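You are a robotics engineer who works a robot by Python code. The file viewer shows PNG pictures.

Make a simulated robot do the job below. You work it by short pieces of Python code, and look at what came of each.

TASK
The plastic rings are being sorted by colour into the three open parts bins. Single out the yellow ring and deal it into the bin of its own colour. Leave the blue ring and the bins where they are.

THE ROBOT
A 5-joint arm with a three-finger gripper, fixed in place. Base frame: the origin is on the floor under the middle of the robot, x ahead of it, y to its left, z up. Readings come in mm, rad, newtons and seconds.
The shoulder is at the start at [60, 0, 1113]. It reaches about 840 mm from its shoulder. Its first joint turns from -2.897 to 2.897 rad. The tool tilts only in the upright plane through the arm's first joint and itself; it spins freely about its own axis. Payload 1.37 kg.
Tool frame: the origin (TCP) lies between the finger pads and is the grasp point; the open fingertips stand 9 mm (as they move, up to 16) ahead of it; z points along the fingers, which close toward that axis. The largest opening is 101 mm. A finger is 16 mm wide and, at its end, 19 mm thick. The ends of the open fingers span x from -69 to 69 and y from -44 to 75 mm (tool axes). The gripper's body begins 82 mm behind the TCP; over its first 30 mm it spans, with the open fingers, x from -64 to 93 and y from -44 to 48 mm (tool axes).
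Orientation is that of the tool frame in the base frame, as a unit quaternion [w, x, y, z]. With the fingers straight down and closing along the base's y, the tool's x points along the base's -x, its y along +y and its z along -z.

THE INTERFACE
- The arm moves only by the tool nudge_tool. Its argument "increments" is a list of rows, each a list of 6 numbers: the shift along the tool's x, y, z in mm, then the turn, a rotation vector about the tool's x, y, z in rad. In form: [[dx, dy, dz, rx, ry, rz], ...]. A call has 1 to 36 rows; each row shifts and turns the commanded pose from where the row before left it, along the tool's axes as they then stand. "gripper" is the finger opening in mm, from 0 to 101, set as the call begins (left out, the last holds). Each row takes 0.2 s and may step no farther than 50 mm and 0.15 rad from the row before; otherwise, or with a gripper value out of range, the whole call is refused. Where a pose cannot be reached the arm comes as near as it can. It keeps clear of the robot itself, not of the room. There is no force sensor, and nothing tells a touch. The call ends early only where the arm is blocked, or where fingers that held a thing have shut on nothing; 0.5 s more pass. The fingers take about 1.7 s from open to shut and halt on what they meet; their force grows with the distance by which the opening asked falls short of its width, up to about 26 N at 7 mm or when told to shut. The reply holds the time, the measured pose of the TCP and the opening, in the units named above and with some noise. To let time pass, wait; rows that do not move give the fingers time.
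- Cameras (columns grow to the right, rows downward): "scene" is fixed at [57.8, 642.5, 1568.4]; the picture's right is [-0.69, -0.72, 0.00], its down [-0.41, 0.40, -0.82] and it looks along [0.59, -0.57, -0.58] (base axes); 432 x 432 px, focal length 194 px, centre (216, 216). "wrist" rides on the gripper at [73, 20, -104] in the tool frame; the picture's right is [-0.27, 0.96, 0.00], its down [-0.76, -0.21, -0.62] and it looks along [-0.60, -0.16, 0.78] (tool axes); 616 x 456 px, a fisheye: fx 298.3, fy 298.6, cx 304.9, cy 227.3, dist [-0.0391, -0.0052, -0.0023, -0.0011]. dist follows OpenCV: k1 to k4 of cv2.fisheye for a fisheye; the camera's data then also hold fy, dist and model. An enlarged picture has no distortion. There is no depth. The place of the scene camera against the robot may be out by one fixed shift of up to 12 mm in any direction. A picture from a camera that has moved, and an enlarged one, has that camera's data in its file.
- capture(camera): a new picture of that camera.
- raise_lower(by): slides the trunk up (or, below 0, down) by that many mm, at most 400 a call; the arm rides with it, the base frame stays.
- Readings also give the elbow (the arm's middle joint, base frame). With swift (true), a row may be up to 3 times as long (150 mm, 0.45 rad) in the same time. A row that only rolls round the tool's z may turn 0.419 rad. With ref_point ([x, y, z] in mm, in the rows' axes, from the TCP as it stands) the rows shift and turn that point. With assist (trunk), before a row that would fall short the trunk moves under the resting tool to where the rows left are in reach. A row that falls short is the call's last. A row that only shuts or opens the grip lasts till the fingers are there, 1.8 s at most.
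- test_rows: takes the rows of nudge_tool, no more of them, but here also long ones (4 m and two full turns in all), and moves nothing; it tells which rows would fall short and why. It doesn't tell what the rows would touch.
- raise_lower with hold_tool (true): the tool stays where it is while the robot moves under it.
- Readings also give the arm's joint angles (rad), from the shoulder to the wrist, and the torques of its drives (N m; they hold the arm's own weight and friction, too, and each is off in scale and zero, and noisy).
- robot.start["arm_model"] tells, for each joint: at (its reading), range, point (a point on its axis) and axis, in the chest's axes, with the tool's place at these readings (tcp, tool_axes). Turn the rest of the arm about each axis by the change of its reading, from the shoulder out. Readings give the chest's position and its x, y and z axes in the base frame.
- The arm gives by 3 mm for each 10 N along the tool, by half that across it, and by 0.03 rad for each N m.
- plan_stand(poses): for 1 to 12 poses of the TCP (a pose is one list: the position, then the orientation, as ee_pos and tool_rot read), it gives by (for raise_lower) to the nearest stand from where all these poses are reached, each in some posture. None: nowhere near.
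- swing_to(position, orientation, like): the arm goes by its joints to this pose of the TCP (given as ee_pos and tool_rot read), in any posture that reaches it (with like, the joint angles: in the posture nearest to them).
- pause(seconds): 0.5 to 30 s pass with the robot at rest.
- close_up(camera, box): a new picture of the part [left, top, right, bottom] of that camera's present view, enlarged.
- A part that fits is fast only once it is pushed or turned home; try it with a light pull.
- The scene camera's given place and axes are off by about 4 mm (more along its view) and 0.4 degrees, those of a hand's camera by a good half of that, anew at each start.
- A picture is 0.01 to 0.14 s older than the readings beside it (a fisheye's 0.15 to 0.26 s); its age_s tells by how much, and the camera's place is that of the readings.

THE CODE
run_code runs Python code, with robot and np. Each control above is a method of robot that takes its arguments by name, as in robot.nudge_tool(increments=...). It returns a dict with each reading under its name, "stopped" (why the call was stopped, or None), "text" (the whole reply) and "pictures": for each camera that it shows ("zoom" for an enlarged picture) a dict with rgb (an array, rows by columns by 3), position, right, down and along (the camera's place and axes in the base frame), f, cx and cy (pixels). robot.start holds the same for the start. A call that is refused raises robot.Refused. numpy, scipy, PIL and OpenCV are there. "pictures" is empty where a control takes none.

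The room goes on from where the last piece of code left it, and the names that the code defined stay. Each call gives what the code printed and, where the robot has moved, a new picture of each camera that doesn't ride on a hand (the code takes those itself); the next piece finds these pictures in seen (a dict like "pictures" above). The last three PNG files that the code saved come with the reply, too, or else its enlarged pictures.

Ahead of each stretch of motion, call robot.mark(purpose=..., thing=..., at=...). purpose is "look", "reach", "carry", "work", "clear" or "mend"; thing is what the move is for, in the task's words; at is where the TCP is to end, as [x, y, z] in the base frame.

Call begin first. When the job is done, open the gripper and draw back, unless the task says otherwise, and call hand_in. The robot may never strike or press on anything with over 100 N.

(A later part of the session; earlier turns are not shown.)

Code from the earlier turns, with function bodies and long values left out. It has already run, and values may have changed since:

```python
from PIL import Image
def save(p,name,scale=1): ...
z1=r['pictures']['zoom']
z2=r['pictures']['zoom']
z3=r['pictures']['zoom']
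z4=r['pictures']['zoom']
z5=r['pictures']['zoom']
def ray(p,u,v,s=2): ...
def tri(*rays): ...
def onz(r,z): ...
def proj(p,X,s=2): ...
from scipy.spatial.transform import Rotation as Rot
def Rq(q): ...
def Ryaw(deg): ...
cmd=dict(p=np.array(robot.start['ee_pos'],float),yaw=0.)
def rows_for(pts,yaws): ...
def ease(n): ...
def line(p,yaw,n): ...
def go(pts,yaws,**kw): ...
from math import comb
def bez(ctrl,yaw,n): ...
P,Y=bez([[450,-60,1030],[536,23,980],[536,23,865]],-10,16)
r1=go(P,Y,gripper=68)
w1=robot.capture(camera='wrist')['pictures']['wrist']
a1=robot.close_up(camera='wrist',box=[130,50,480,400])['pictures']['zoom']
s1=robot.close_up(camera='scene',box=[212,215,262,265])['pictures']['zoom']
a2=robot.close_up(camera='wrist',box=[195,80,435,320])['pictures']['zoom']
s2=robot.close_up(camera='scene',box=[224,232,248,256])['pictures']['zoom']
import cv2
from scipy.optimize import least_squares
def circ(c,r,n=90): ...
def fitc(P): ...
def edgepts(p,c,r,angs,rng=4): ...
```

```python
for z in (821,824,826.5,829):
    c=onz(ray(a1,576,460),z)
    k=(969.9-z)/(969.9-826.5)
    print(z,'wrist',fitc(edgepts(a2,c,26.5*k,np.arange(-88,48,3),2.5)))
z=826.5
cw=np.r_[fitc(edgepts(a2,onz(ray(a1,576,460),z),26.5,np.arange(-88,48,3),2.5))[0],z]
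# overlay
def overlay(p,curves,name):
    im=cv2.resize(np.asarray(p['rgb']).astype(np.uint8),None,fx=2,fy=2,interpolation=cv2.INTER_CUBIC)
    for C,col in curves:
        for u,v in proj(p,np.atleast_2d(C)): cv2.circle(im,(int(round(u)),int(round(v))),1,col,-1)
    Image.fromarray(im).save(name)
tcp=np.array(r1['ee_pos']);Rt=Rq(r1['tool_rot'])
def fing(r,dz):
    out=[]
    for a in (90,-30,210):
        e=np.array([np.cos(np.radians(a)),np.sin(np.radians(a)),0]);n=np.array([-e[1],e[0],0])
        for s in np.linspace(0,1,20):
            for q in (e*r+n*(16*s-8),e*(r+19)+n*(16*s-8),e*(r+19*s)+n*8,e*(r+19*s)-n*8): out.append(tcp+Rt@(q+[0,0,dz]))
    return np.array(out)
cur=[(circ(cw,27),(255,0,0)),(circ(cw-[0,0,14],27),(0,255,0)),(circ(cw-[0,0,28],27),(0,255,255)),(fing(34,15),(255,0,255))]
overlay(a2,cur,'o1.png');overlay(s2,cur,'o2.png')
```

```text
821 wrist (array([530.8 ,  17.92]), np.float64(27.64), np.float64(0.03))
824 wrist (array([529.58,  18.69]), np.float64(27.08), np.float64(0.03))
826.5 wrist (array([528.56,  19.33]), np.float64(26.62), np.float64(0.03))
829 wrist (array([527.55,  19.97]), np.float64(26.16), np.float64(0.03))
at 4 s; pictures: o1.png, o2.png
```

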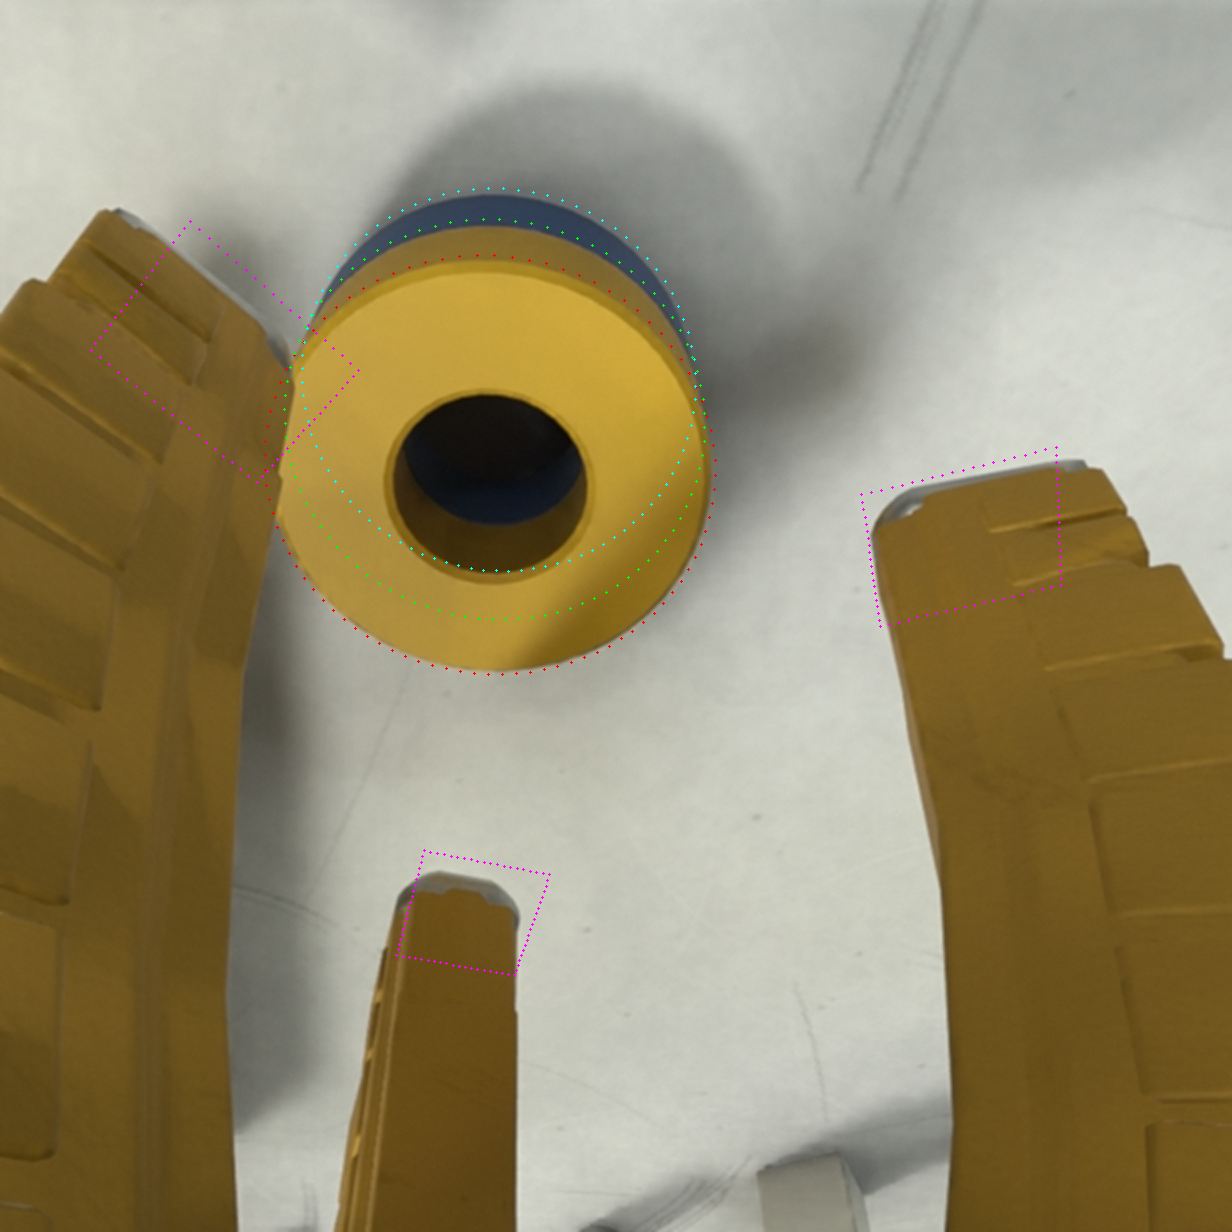

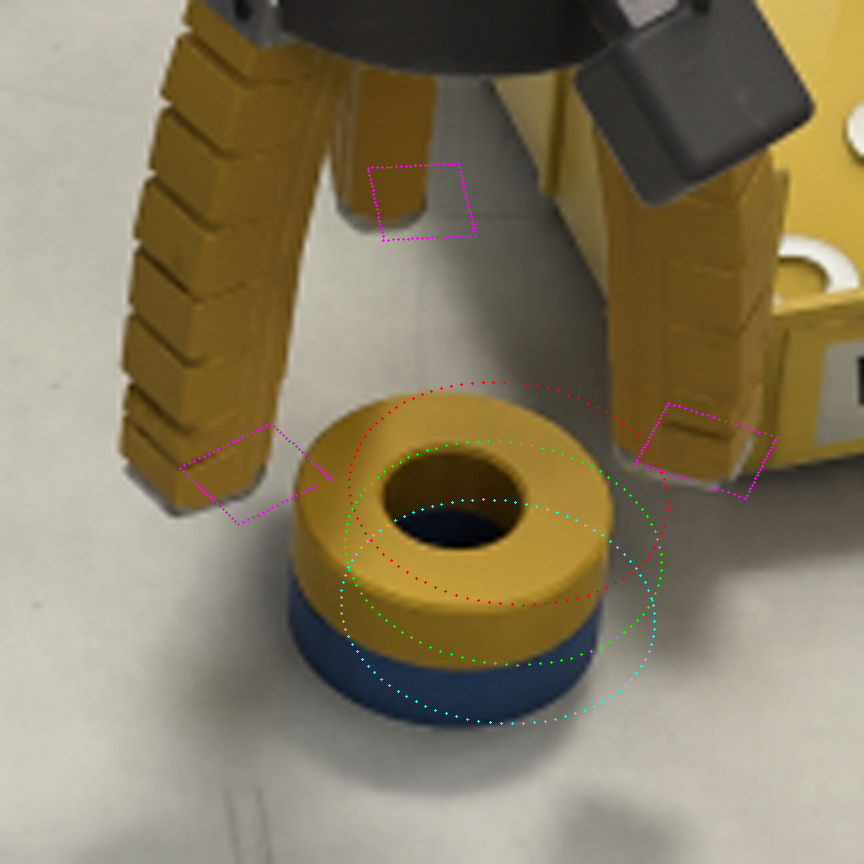

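```python
Rt0=Rq(robot.start['tool_rot']);tcp0=np.array(robot.start['ee_pos'])
def adj(p,x,Rtool=None):
    q=dict(p)
    if Rtool is None: dp=x[0:3];dR=Rot.from_rotvec(x[3:6]).as_matrix()
    else: dp=Rtool@x[6:9];dR=Rot.from_rotvec(Rtool@x[9:12]).as_matrix()
    q['position']=p['position']+dp
    for k in('right','down','along'):q[k]=dR@p[k]
    return q
def fp(a,r,w,dz,t=None,R=None):
    t=tcp if t is None else t;R=Rt if R is None else R
    e=np.array([np.cos(np.radians(a)),np.sin(np.radians(a)),0]);n=np.array([-e[1],e[0],0])
    return t+R@(e*r+n*w+[0,0,dz])
E={}
for nm,p,c,r,an,rg in (('a2',a2,cw,26.6,np.arange(-88,48,8),2.5),('z3',z3,[533.2,28.4,826.5],27.2,np.arange(-125,30,8),4),('z4',z4,[528.05,18.75,826.5],26.8,np.arange(0,120,8),3)):
    E[nm]=proj(p,np.array(edgepts(p,c,r,an,rg)))
tp=[[(a1,Rt,795,285),(z4,Rt0,656,513),(z3,None,247,609)],[(a1,Rt,815,291),(z4,Rt0,670,518),(z3,None,220,609)],
    [(z2,None,741,554),(z5,Rt0,75,498)],[(z1,None,355,595),(z5,Rt0,925,298)]]
op=[[(z2,None,314,241),(z5,Rt0,108,908)],[(z1,None,108,292),(z5,Rt0,687,1052)]]
def miss(p,u,v,X):
    o,d=ray(p,u,v);return np.cross(X-o,d)
def res(x):
    o=[x[0:3]/7,x[3:6]/.006,x[6:9]/2,x[9:12]/.0035]
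    ro,w,dzo,ri,dzi=x[12:17];c=x[17:20];rr=x[20];zt=x[21]
    A=adj(a2,x,Rt);S=adj(s2,x)
    o+=[miss(S,177,517,fp(90,ro,-w,dzo))/.6,miss(S,127,478,fp(90,ro,w,dzo))/.8,miss(A,1083,461,fp(90,ro,-w,dzo))/.5,
        miss(S,720,489,fp(-30,ro,w,dzo))/.6,miss(S,753,445,fp(-30,ro,-w,dzo))/1.5,miss(A,117,208,fp(-30,ro,w,dzo))/.5,
        miss(S,383,232,fp(210,ri,0,dzi))/.7,miss(A,462,874,fp(210,ri,0,dzi))/.7,[(dzo-14.5)/1.5,(dzi-14.5)/1.5,(ro-ri-19)/1.5]]
    for nm,p,R,s in(('a2',a2,Rt,.3),('z3',z3,None,.8),('z4',z4,Rt0,1.5)):
        q=adj(p,x,R);o.append([(np.linalg.norm(onz(ray(q,u,v),c[2])-c)-rr)/s for u,v in E[nm]])
    o+=[miss(adj(z3,x),423,346,c)/.5,[(c[2]-zt-28)/.7]]
    for i,obs in enumerate(tp):
        X=np.r_[x[22+2*i:24+2*i],zt]
        for p,R,u,v in obs:o.append(miss(adj(p,x,R),u,v,X)/1.2)
    for i,obs in enumerate(op):
        for p,R,u,v in obs:o.append(miss(adj(p,x,R),u,v,x[30+3*i:33+3*i])/1.5)
    return np.concatenate([np.ravel(k) for k in o])
x0=np.r_[np.zeros(12),56,7,14,37,15,529,20,826,27,798,524,73,527,76,437,-180,435,185,735,-200,819,878,138,895]
sol=least_squares(res,x0,x_scale='jac');X=sol.x;sd=np.sqrt(np.diag(np.linalg.inv(sol.jac.T@sol.jac)))
np.set_printoptions(suppress=True,precision=3,linewidth=150)
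print(sol.cost,X[:6],X[6:12],X[12:17],X[17:22],sd[12:22],sep='\n')
```

```text
6.912862380124926
[-2.344 -2.318 -0.34  -0.001 -0.    -0.004]
[-1.256  1.515  1.501  0.001 -0.002 -0.   ]
[55.801  6.303 12.892 36.621 15.248]
[530.255  20.504 825.175  26.655 797.584]
[0.429 0.461 1.081 1.152 1.206 0.68  0.649 1.475 0.309 1.504]
at 4 s; pictures: none, as the robot has not moved
```

```python
g=cmd['p']+np.array([530.2,20.5,829.7])-tcp
P,Y=bez([[g[0],g[1],855],g],-10,5)
robot.mark(purpose='reach',thing='yellow ring',at=[530,20.5,829.7])
r2=go(P,Y)
a3=robot.close_up(camera='wrist',box=[195,110,435,350])['pictures']['zoom']
s3=robot.close_up(camera='scene',box=[224,234,248,258])['pictures']['zoom']
save(a3,'a3.png',2);save(s3,'s3.png',2)
for z in (823,825,827):
    print(z,fitc(edgepts(a3,np.r_[cw[:2],z],26.8,np.arange(-20,48,3),3.5)))
print(a3['position'])
```

```text
clock: 5.6
ee_pos: [529.9, 18.8, 827.3]
tool_rot: [-0.003, 0.087, 0.996, -0.001]
opening: 66.6
joint angles: [-0.04, 0.99, 0.0, 1.592, 0.0, 0.564, 0.216]
joint torques: [0.21, -16.08, -0.49, -4.03, 0.06, 0.03, 0.02]
elbow: [360.2, 11.5, 1269.3]
joints allow a turn about the tool's z of: [2.793, -3.142]
trunk travel left (down, up): [-512.0, 78.0]
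chest position: [0.9, 0.7, 1112.9]
chest axes: [[1.0, 0.0, -0.0003], [0.0, 1.0, -0.0008], [0.0003, 0.0008, 1.0]]
823 (array([529.73,  18.61]), np.float64(27.44), np.float64(0.03))
825 (array([528.8 ,  19.26]), np.float64(26.68), np.float64(0.03))
827 (array([527.46,  19.87]), np.float64(26.32), np.float64(0.03))
[463.1  52.2 932.9]
at 6 s; pictures: scene, a3.png, s3.png
```

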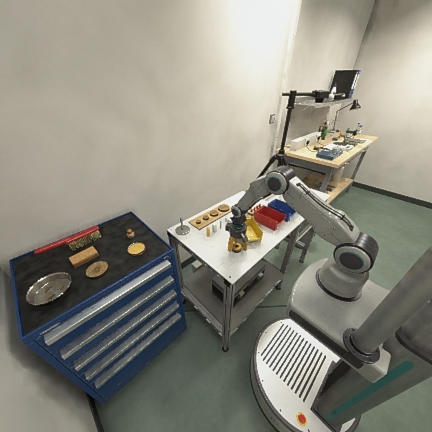

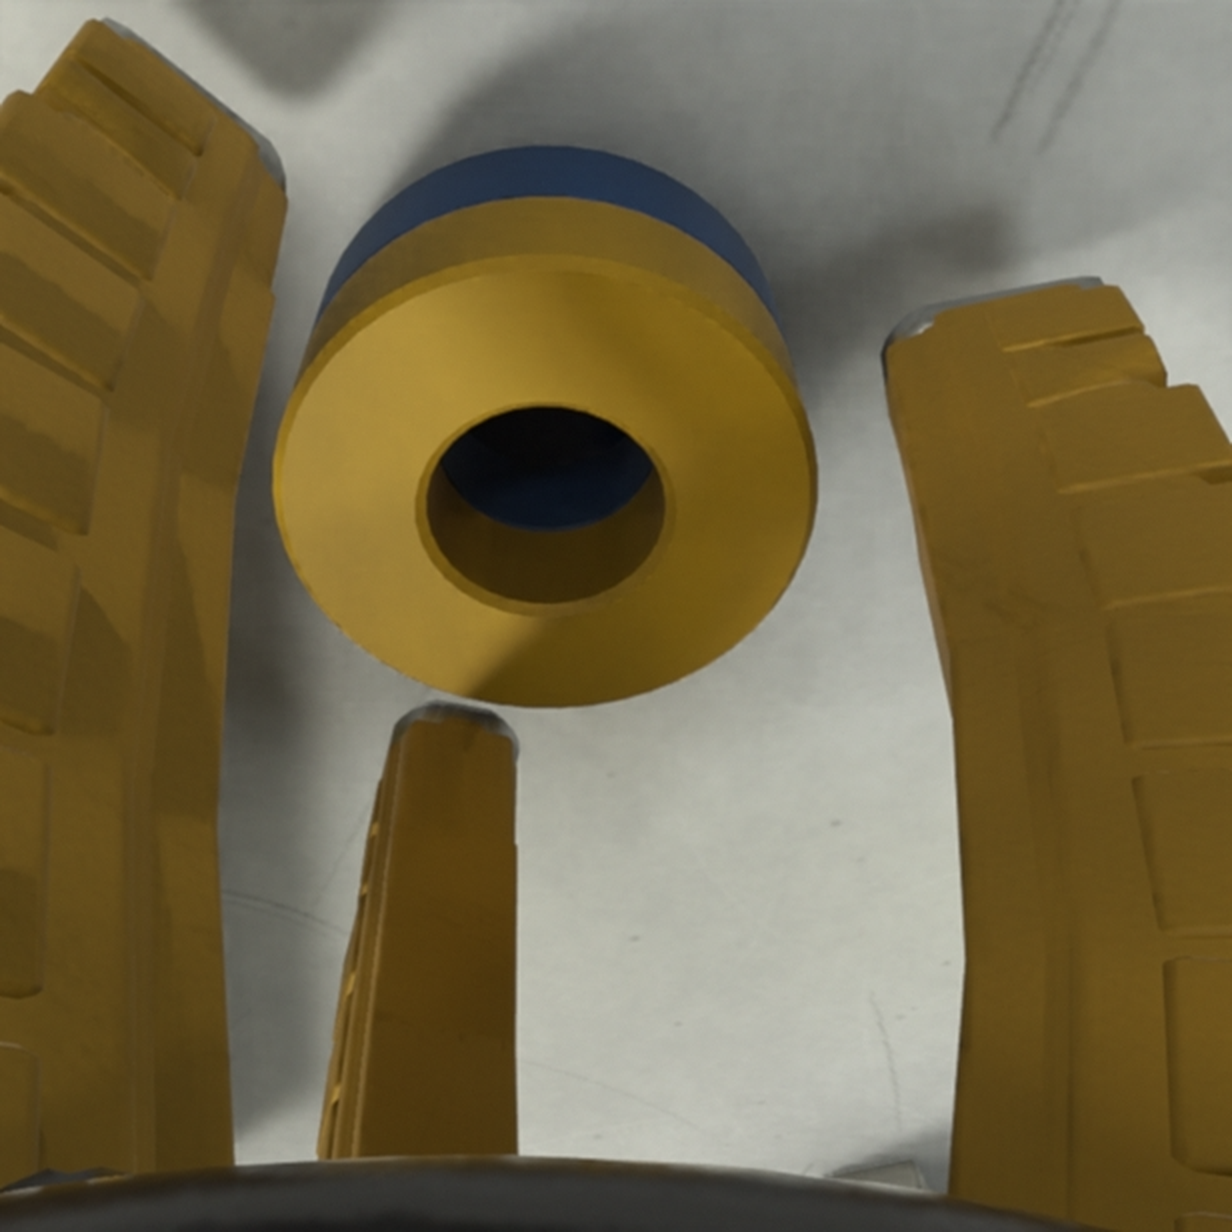

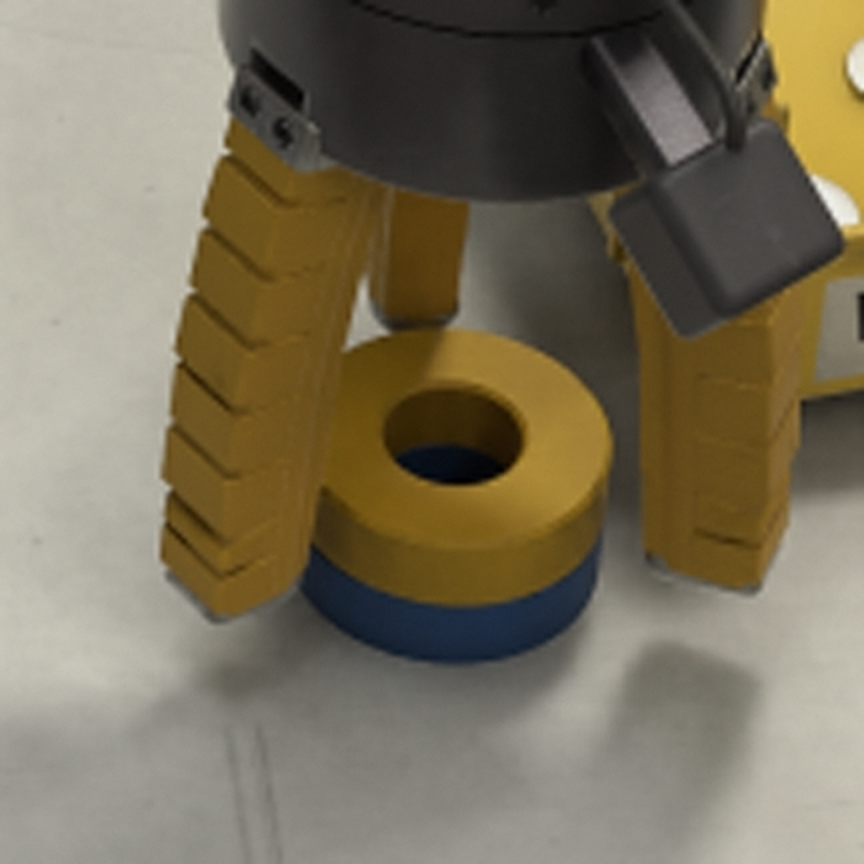

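```python
ps=[]
for i in range(6):
    r=robot.capture(camera='wrist');ps.append(r.get('ee_pos',r['pictures']['wrist']['position']))
print(np.array(ps),np.mean(ps,0))
R2=Rq(r2['tool_rot'])
A=adj(a3,X,R2);S=adj(s3,X)
print('ring',tri(ray(A,546,500),ray(S,454,434)))
E3=proj(a3,np.array(edgepts(a3,[528.8,19.3,825],26.7,np.arange(-20,48,3),2)))
for z in(824,825,826):print(z,fitc([onz(ray(A,u,v),z) for u,v in list(E3)+[(273,490),(297,580),(340,630)]]))
print('A',tri(ray(A,1099,277),ray(S,218,623)),'B',tri(ray(A,103,18),ray(S,752,596)),'C',tri(ray(A,460,704),ray(S,416,330)))
```

```text
[[463.1  52.2 932.9]
 [463.1  52.2 932.9]
 [463.1  52.2 932.9]
 [463.1  52.2 932.9]
 [463.1  52.2 932.9]
 [463.1  52.2 932.9]] [463.1  52.2 932.9]
ring (array([528.4,  21.9, 826.9]), [0.7, 0.7])
824 (array([530.21,  20.48]), np.float64(26.67), np.float64(0.07))
825 (array([529.6 ,  20.79]), np.float64(26.42), np.float64(0.07))
826 (array([528.99,  21.09]), np.float64(26.17), np.float64(0.06))
A (array([533.1,  75.8, 817.1]), [0.2, 0.2]) B (array([475.4,   6.7, 816.9]), [0.1, 0.1]) C (array([559.9,  -5.5, 811.9]), [0.6, 0.6])
at 6 s; pictures: none, as the robot has not moved
```

```python
robot.mark(purpose='reach',thing='yellow ring',at=[530,20,829])
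r3=robot.nudge_tool(increments=[[0,0,0,0,0,0]],gripper=44);print(r3['text'])
a4=robot.close_up(camera='wrist',box=[195,110,435,350])['pictures']['zoom']
s4=robot.close_up(camera='scene',box=[224,234,248,258])['pictures']['zoom']
save(a4,'a4.png',2);save(s4,'s4.png',2)
```

```text
clock: 7.1
ee_pos: [530.6, 18.5, 830.2]
tool_rot: [-0.002, 0.087, 0.996, -0.001]
opening: 46.8
joint angles: [-0.04, 0.988, 0.0, 1.593, 0.0, 0.565, 0.215]
joint torques: [-0.03, -14.83, -0.59, -3.28, 0.05, -0.08, 0.0]
elbow: [360.2, 11.5, 1269.3]
joints allow a turn about the tool's z of: [2.793, -3.142]
trunk travel left (down, up): [-512.0, 78.0]
chest position: [0.6, 0.6, 1113.0]
chest axes: [[1.0, 0.0, -0.0001], [0.0, 1.0, -0.0007], [0.0001, 0.0007, 1.0]]
at 7 s; pictures: scene, a4.png, s4.png
```

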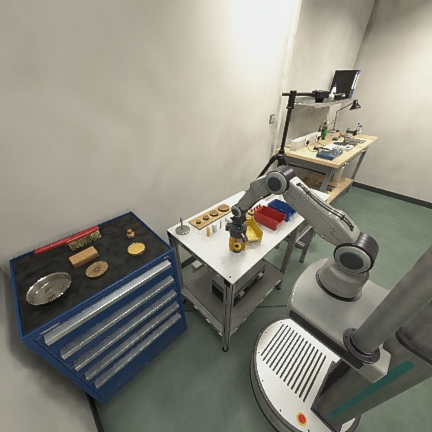

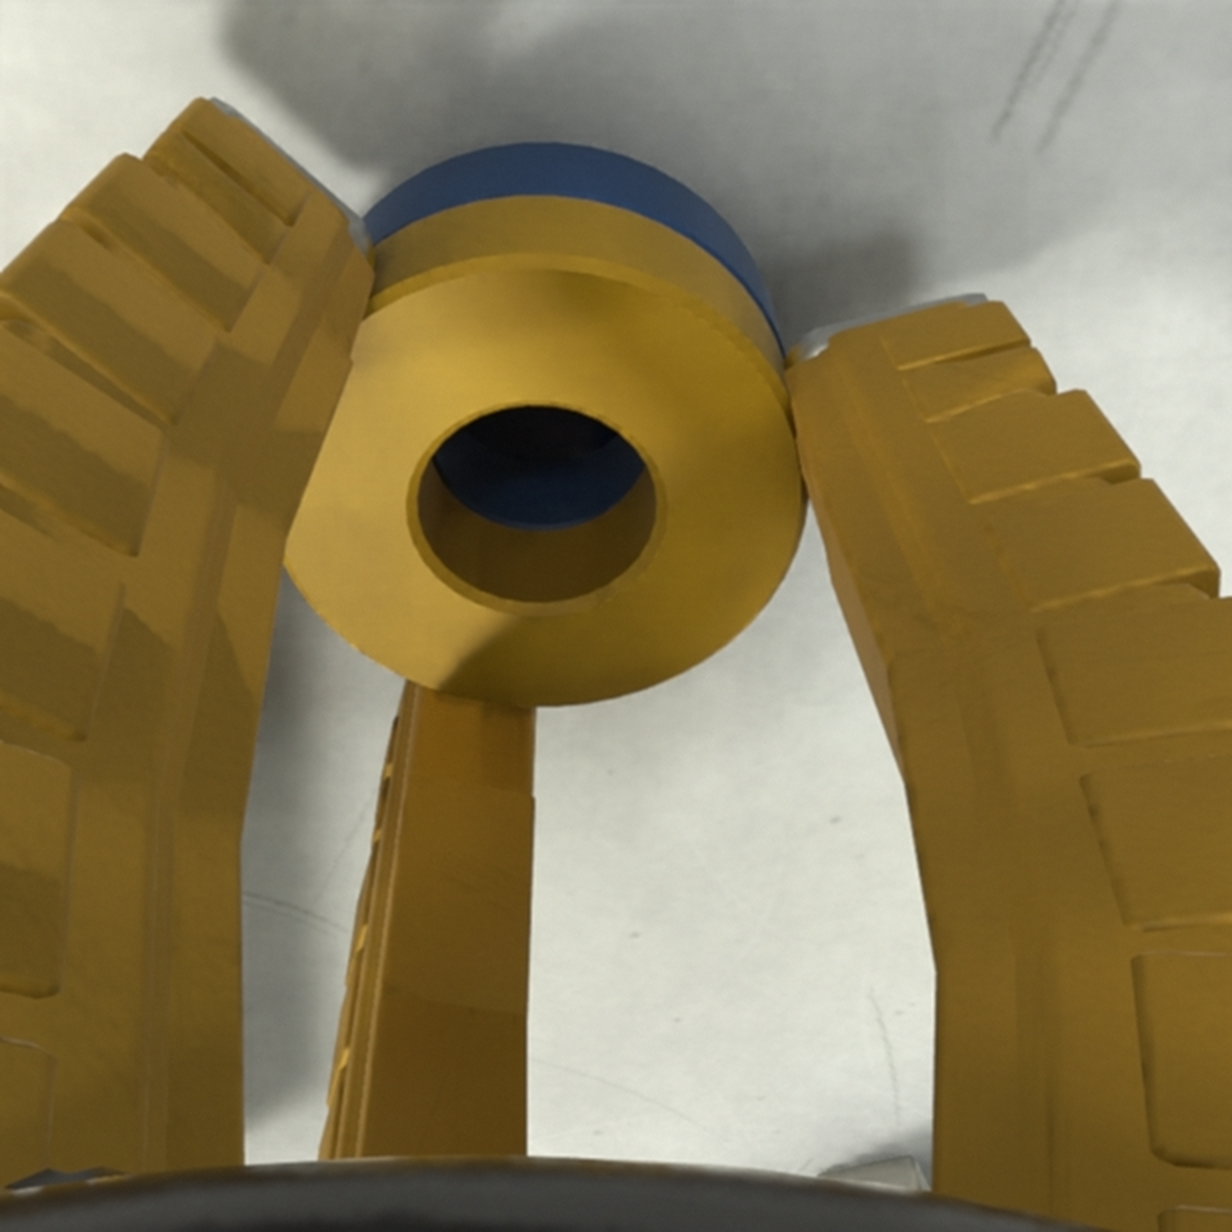

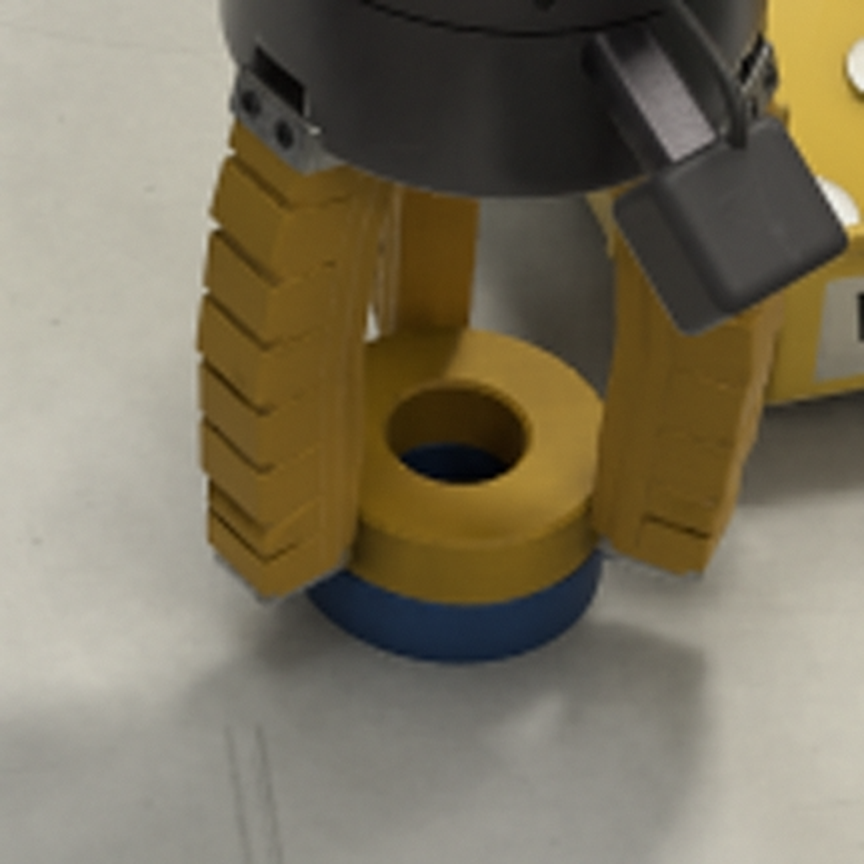

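```python
Z2=adj(z2,X)
for n,(u,v) in dict(bl=(307,283),br=(503,255),fr=(638,455),fl=(420,492)).items(): print(n,onz(ray(Z2,u,v),871).round(1))
for n,(u,v) in dict(fr=(612,573),fl=(415,604)).items(): print(n,onz(ray(Z2,u,v),797.5).round(1))
print(tri(ray(Z2,503,255),ray(adj(z5,X,Rt0),87,855)))
robot.mark(purpose='carry',thing='yellow ring',at=[530,20,858])
P,Y=line(cmd['p']+[0,0,29],-10,4)
r4=go(P,Y,gripper=40)
a5=robot.close_up(camera='wrist',box=[195,80,435,320])['pictures']['zoom']
s5=robot.close_up(camera='scene',box=[224,232,248,256])['pictures']['zoom']
save(a5,'a5.png',1);save(s5,'s5.png',2)
```

```text
bl [ 663.2 -119.1  871. ]
br [ 608.7 -211.   871. ]
fr [ 466.8 -126.3  871. ]
fl [520.7 -33.4 871. ]
fr [ 468.1 -124.3  797.5]
fl [520.6 -39.6 797.5]
(array([ 607.1, -208.5,  873.1]), [0.0, 0.0])
clock: 8.2
ee_pos: [529.6, 19.7, 858.8]
tool_rot: [-0.002, 0.087, 0.996, -0.001]
opening: 44.8
joint angles: [-0.04, 0.922, 0.0, 1.606, 0.0, 0.618, 0.215]
joint torques: [0.83, -16.3, -0.53, -4.32, 0.1, 0.19, 0.01]
elbow: [351.0, 13.7, 1287.8]
joints allow a turn about the tool's z of: [2.793, -3.142]
trunk travel left (down, up): [-512.0, 78.0]
chest position: [0.8, 0.7, 1112.9]
chest axes: [[1.0, 0.0, -0.0003], [0.0, 1.0, -0.0007], [0.0003, 0.0007, 1.0]]
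at 8 s; pictures: scene, a5.png, s5.png
```

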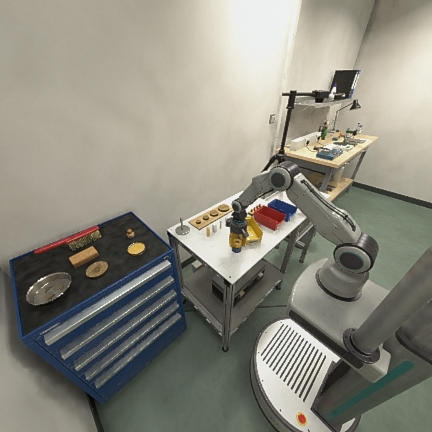

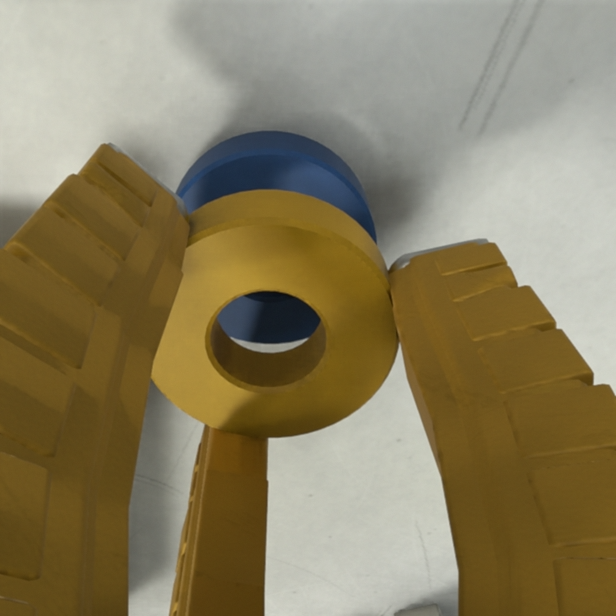

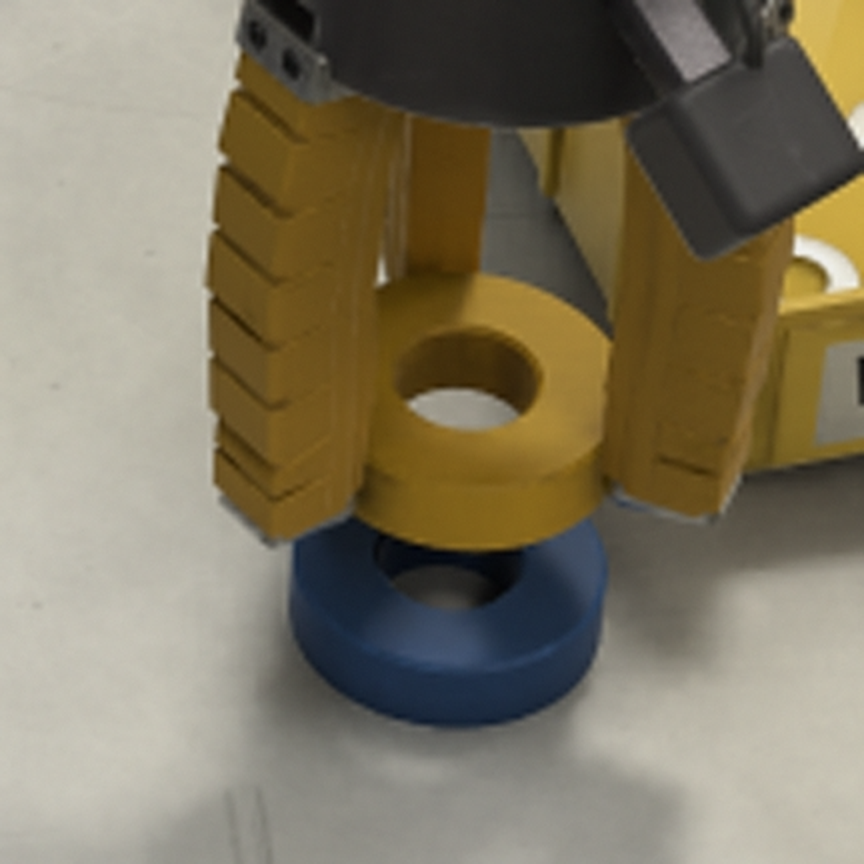

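```python
bc=np.array([564.2,-121.4]);ba=np.array([np.cos(np.radians(-30.9)),np.sin(np.radians(-30.9))]);bb=np.array([-ba[1],ba[0]])
T=bc-8*bb-5*ba
P,Y=bez([cmd['p']+[0,0,70],cmd['p']+[0,0,85],[T[0],T[1],945],[T[0],T[1],900]],-31,10)
for p in P: print(p.round(1),round((p[:2]-bc)@bb-54,1))
ok=all(p[2]>902 for p in P if 10>(p[:2]-bc)@bb-54-35>-85)
print(ok)
if ok:
    robot.mark(purpose='carry',thing='yellow ring',at=[float(T[0]),float(T[1]),900])
    r5=go(P,Y)
    a6=robot.close_up(camera='wrist',box=[105,0,505,400])['pictures']['zoom']
    s6=robot.close_up(camera='scene',box=[226,204,270,248])['pictures']['zoom']
    save(a6,'a6.png',2);save(s6,'s6.png',2)
```

```text
[528.9  19.5 862.8] 48.8
[529.   19.2 878. ] 48.6
[529.6  15.6 901.4] 45.8
[533.   -2.7 923.7] 31.8
[538.8 -33.8 932.6] 8.1
[544.8 -66.3 932.6] -16.7
[550.1 -95.  927.1] -38.6
[ 554. -116.  917.] -54.6
[ 555.7 -124.9  905.2] -61.4
[ 555.8 -125.7  900. ] -62.0
True
clock: 10.6
ee_pos: [556.6, -127.5, 901.1]
tool_rot: [-0.002, 0.268, 0.963, 0.0]
opening: 44.8
joint angles: [0.251, 0.937, 0.0, 1.356, 0.0, 0.85, 0.291]
joint torques: [0.75, -16.9, -0.43, -4.44, 0.07, 0.03, 0.02]
elbow: [343.4, -73.0, 1283.7]
joints allow a turn about the tool's z of: [2.618, -3.142]
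trunk travel left (down, up): [-512.0, 78.0]
chest position: [0.9, 0.3, 1112.9]
chest axes: [[1.0, 0.0, -0.0004], [0.0, 1.0, -0.0003], [0.0004, 0.0003, 1.0]]
at 11 s; pictures: scene, a6.png, s6.png
```

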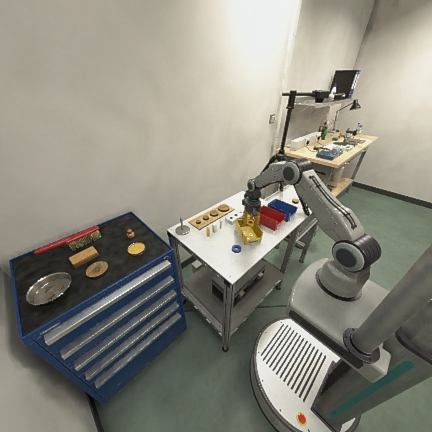

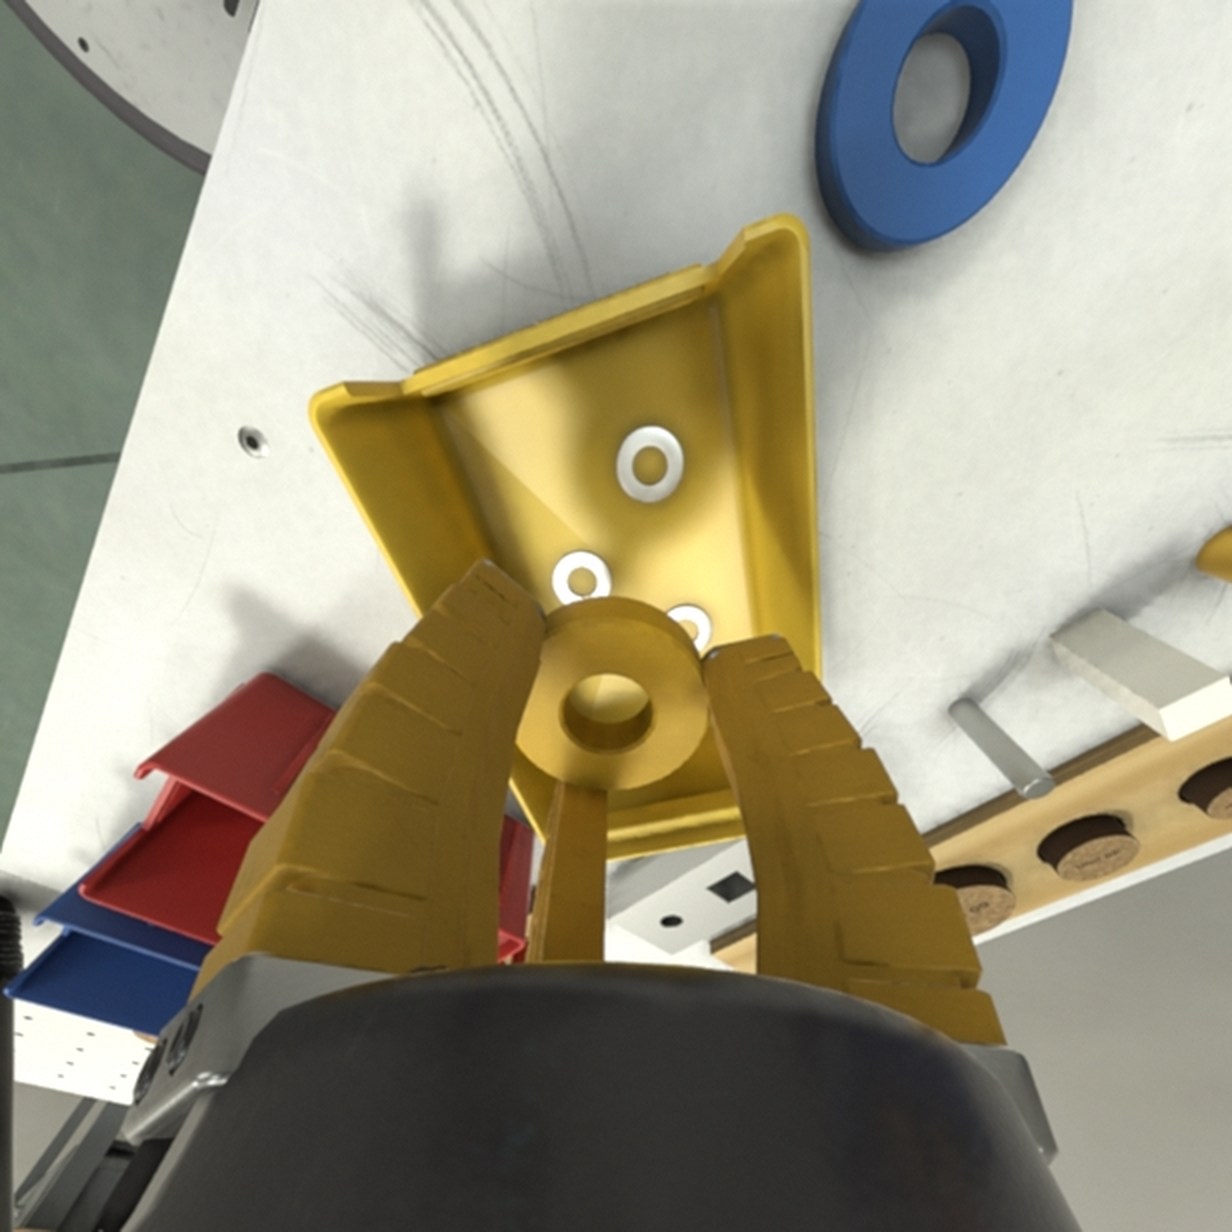

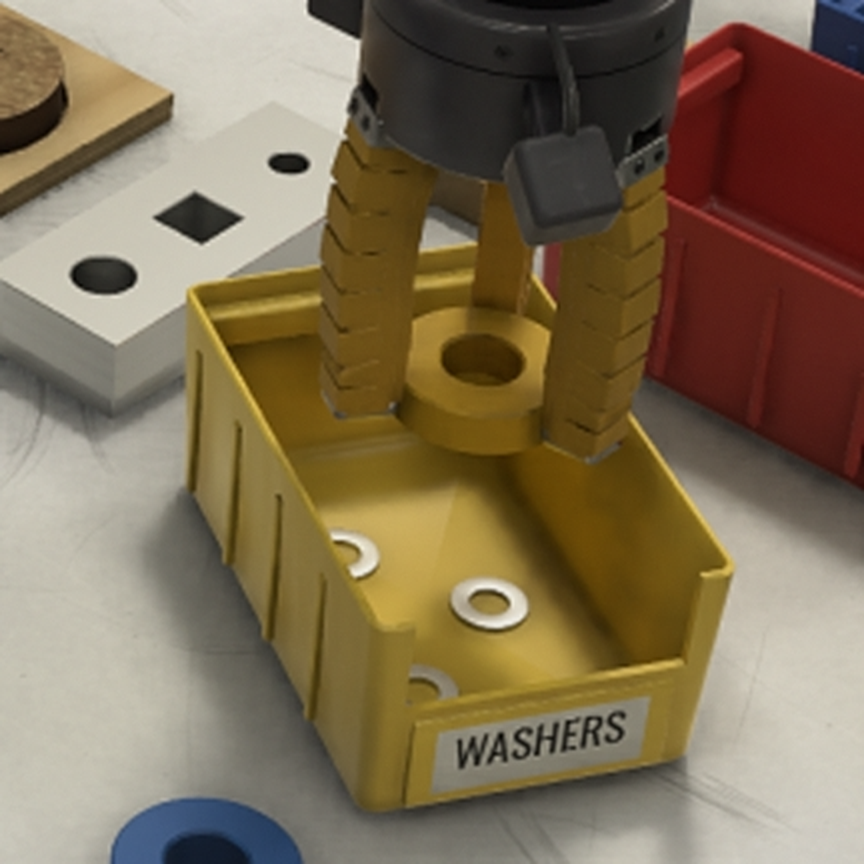

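```python
R5=Rq(r5['tool_rot']);A=adj(a6,X,R5);S=adj(s6,X)
def loc(p): return np.array([(p[:2]-bc)@ba,(p[:2]-bc)@bb,p[2]]).round(1)
print('tcp',loc(a6['position']-R5@np.array([73,20,-104])),loc(np.array(r5['ee_pos'])))
for n,a,s in(('w1',(581,580),(489,603)),('w2',(686,630),(341,554)),('w3',(650,464),(420,689)),('notchR',(344,381),(701,572)),('notchL',(745,227),(414,626))):
    p,e=tri(ray(A,*a),ray(S,*s));print(n,p,e,loc(p),loc(onz(ray(A,*a),803 if n[0]=='w' else 872.5)))
for n,a in dict(rimL=(803,260),rimL2=(815,660),rimR=(322,420),rimR2=(420,605),back=(680,845),lip=(680,815)).items():print(n,loc(onz(ray(A,*a),872.5)))
for n,a in dict(fL=(722,330),fL2=(755,620),fR=(440,405),fR2=(490,540),wl=(616,464),wr=(685,464)).items():print(n,loc(onz(ray(A,*a),801)))
```

```text
tcp [ -2.5  -8.3 899.9] [ -3.4  -9.1 901.1]
w1 [ 546.7 -131.9  805.3] [0.7, 0.7] [ -9.6 -18.  805.3] [ -9.2 -19.  803. ]
w2 [ 593.  -117.6  805. ] [0.7, 0.7] [ 22.8  18.1 805. ] [ 23.2  17.6 803. ]
w3 [537.1 -85.3 805.6] [0.3, 0.3] [-41.8  17.1 805.6] [-41.6  16.8 803. ]
notchR [ 469.6 -114.4  874.4] [0.7, 0.7] [-84.8 -42.6 874.4] [-84.8 -42.6 872.5]
notchL [512.7 -42.2 871.3] [0.5, 0.5] [-84.9  41.5 871.3] [-85.   40.9 872.5]
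rimL [-77.8  50.8 872.5]
rimL2 [  8.6  50.4 872.5]
rimR [-80.1 -51.2 872.5]
rimR2 [-36.8 -51.5 872.5]
back [ 77.1  -2.5 872.5]
lip [ 60.8   0.7 872.5]
fL [-70.7  46.5 801. ]
fL2 [ 27.5  46.7 801. ]
fR [-76.7 -46.4 801. ]
fR2 [-32.6 -48.3 801. ]
wl [-44.4   5.3 801. ]
wr [-37.9  28.8 801. ]
at 11 s; pictures: none, as the robot has not moved
```

```python
g=np.r_[cmd['p'][:2]-3*ba-0.5*bb,821.3]
robot.mark(purpose='carry',thing='yellow ring',at=[float(v) for v in g])
P,Y=line(g,-31,7)
r6=go(P,Y)
a7=robot.close_up(camera='wrist',box=[105,0,505,400])['pictures']['zoom']
s7=robot.close_up(camera='scene',box=[226,204,270,248])['pictures']['zoom']
save(a7,'a7.png',2);save(s7,'s7.png',2)
```

```text
clock: 12.3
ee_pos: [554.5, -125.3, 823.5]
tool_rot: [-0.002, 0.267, 0.964, -0.001]
opening: 45.2
joint angles: [0.25, 1.087, 0.0, 1.363, 0.0, 0.695, 0.291]
joint torques: [0.3, -16.47, -0.38, -3.59, 0.08, 0.06, 0.08]
elbow: [365.5, -77.8, 1239.9]
joints allow a turn about the tool's z of: [2.618, -3.142]
trunk travel left (down, up): [-512.0, 78.0]
chest position: [0.9, 0.3, 1113.0]
chest axes: [[1.0, 0.0, -0.0003], [0.0, 1.0, -0.0003], [0.0003, 0.0003, 1.0]]
at 12 s; pictures: scene, a7.png, s7.png
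```

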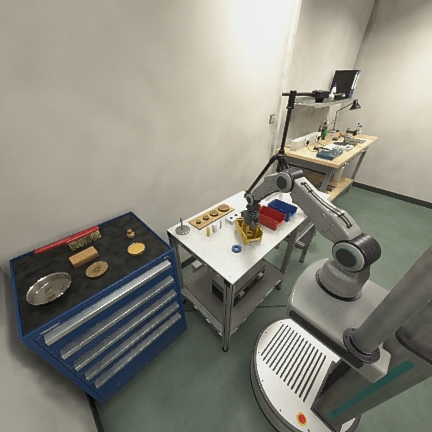

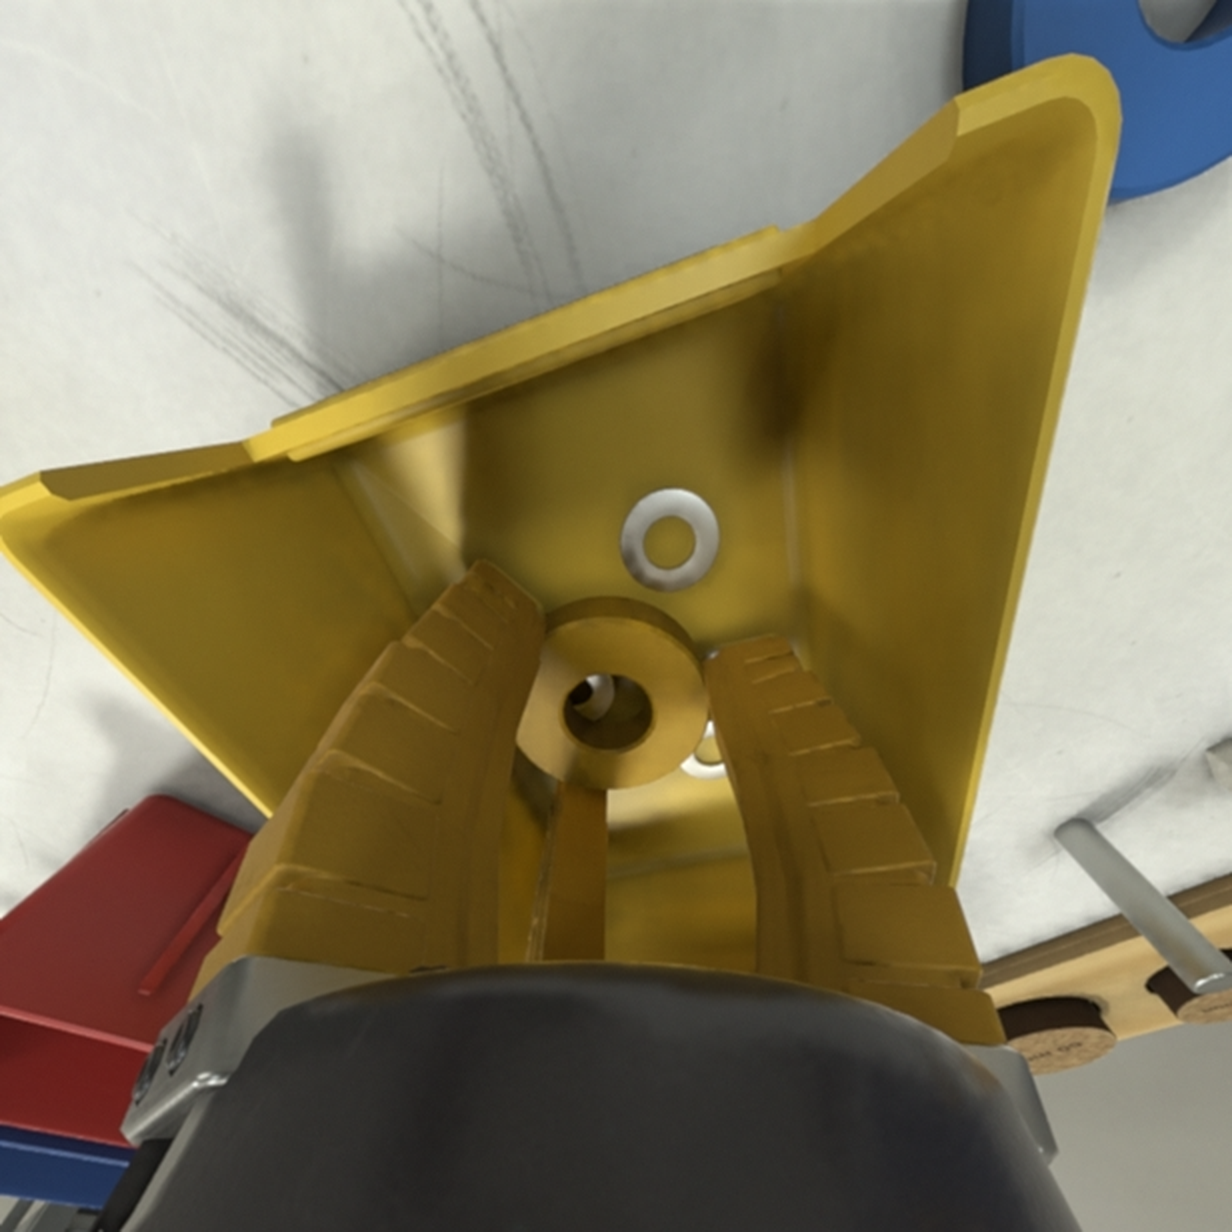

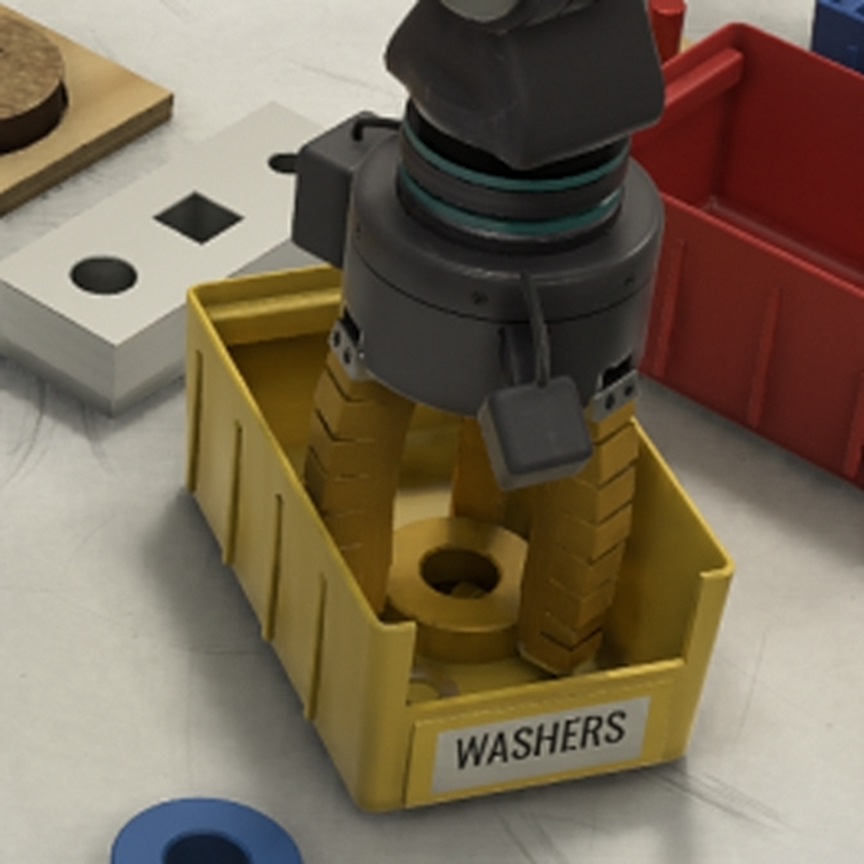

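```python
R6=Rq(r6['tool_rot']);A7=adj(a7,X,R6)
print('tcp',loc(a7['position']-R6@np.array([73,20,-104])))
print(tri(ray(A,650,464),ray(A7,670,541)))
for z in (800,802,804,806):
    print(z,np.linalg.norm(onz(ray(A7,621,541),z)-onz(ray(A7,720,541),z)),np.linalg.norm(onz(ray(A,616,464),z)-onz(ray(A,684,464),z)))
print('ring bottom',a7['position'][2]-932.9+811)
```

```text
tcp [ -5.7  -7.6 822.7]
(array([536.2, -85. , 810.1]), [0.1, 0.1])
800 23.70723583885385 24.131193840733406
802 23.32909994388906 23.893087136735012
804 22.950964048924284 23.654980432736615
806 22.572828153959577 23.41687372873821
ring bottom 805.0
at 12 s; pictures: none, as the robot has not moved
```

```python
r=go([cmd['p']-[0,0,2]-0.7*np.r_[bb,0]],[-31])
robot.mark(purpose='clear',thing='yellow ring',at=[float(cmd['p'][0]),float(cmd['p'][1]),970])
r=robot.nudge_tool(increments=[[0,0,0,0,0,0]],gripper=57);print(r['opening'])
a8=robot.close_up(camera='wrist',box=[195,110,435,350])['pictures']['zoom'];save(a8,'a8.png',1)
if r['opening']>53:
    P,Y=line(np.r_[cmd['p'][:2],970],-31,8)
    r7=go(P,Y)
a9=robot.close_up(camera='wrist',box=[155,0,455,300])['pictures']['zoom']
s9=robot.close_up(camera='scene',box=[210,195,282,267])['pictures']['zoom']
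save(a9,'a9.png',2);save(s9,'s9.png',2)
```

```text
clock: 12.6
ee_pos: [554.5, -125.3, 823.3]
tool_rot: [-0.002, 0.267, 0.964, -0.001]
opening: 45.2
joint angles: [0.25, 1.087, 0.0, 1.363, 0.0, 0.695, 0.291]
joint torques: [1.74, -14.83, -0.17, -3.48, 0.08, 0.06, -0.05]
elbow: [365.5, -77.8, 1239.9]
joints allow a turn about the tool's z of: [2.618, -3.142]
trunk travel left (down, up): [-512.0, 78.0]
chest position: [0.7, 0.4, 1113.0]
chest axes: [[1.0, 0.0, -0.0002], [0.0, 1.0, -0.0004], [0.0002, 0.0004, 1.0]]
55.2
clock: 15.6
ee_pos: [555.5, -126.3, 969.7]
tool_rot: [0.0, 0.267, 0.964, 0.0]
opening: 55.2
joint angles: [0.251, 0.817, 0.0, 1.321, 0.0, 1.002, 0.29]
joint torques: [0.53, -15.92, -0.24, -5.53, 0.06, 0.2, 0.03]
elbow: [324.9, -67.4, 1316.6]
joints allow a turn about the tool's z of: [2.618, -3.142]
trunk travel left (down, up): [-512.0, 78.0]
chest position: [0.8, 0.3, 1112.9]
chest axes: [[1.0, 0.0, -0.0003], [0.0, 1.0, -0.0003], [0.0003, 0.0003, 1.0]]
at 16 s; pictures: scene, a8.png, a9.png, s9.png
```

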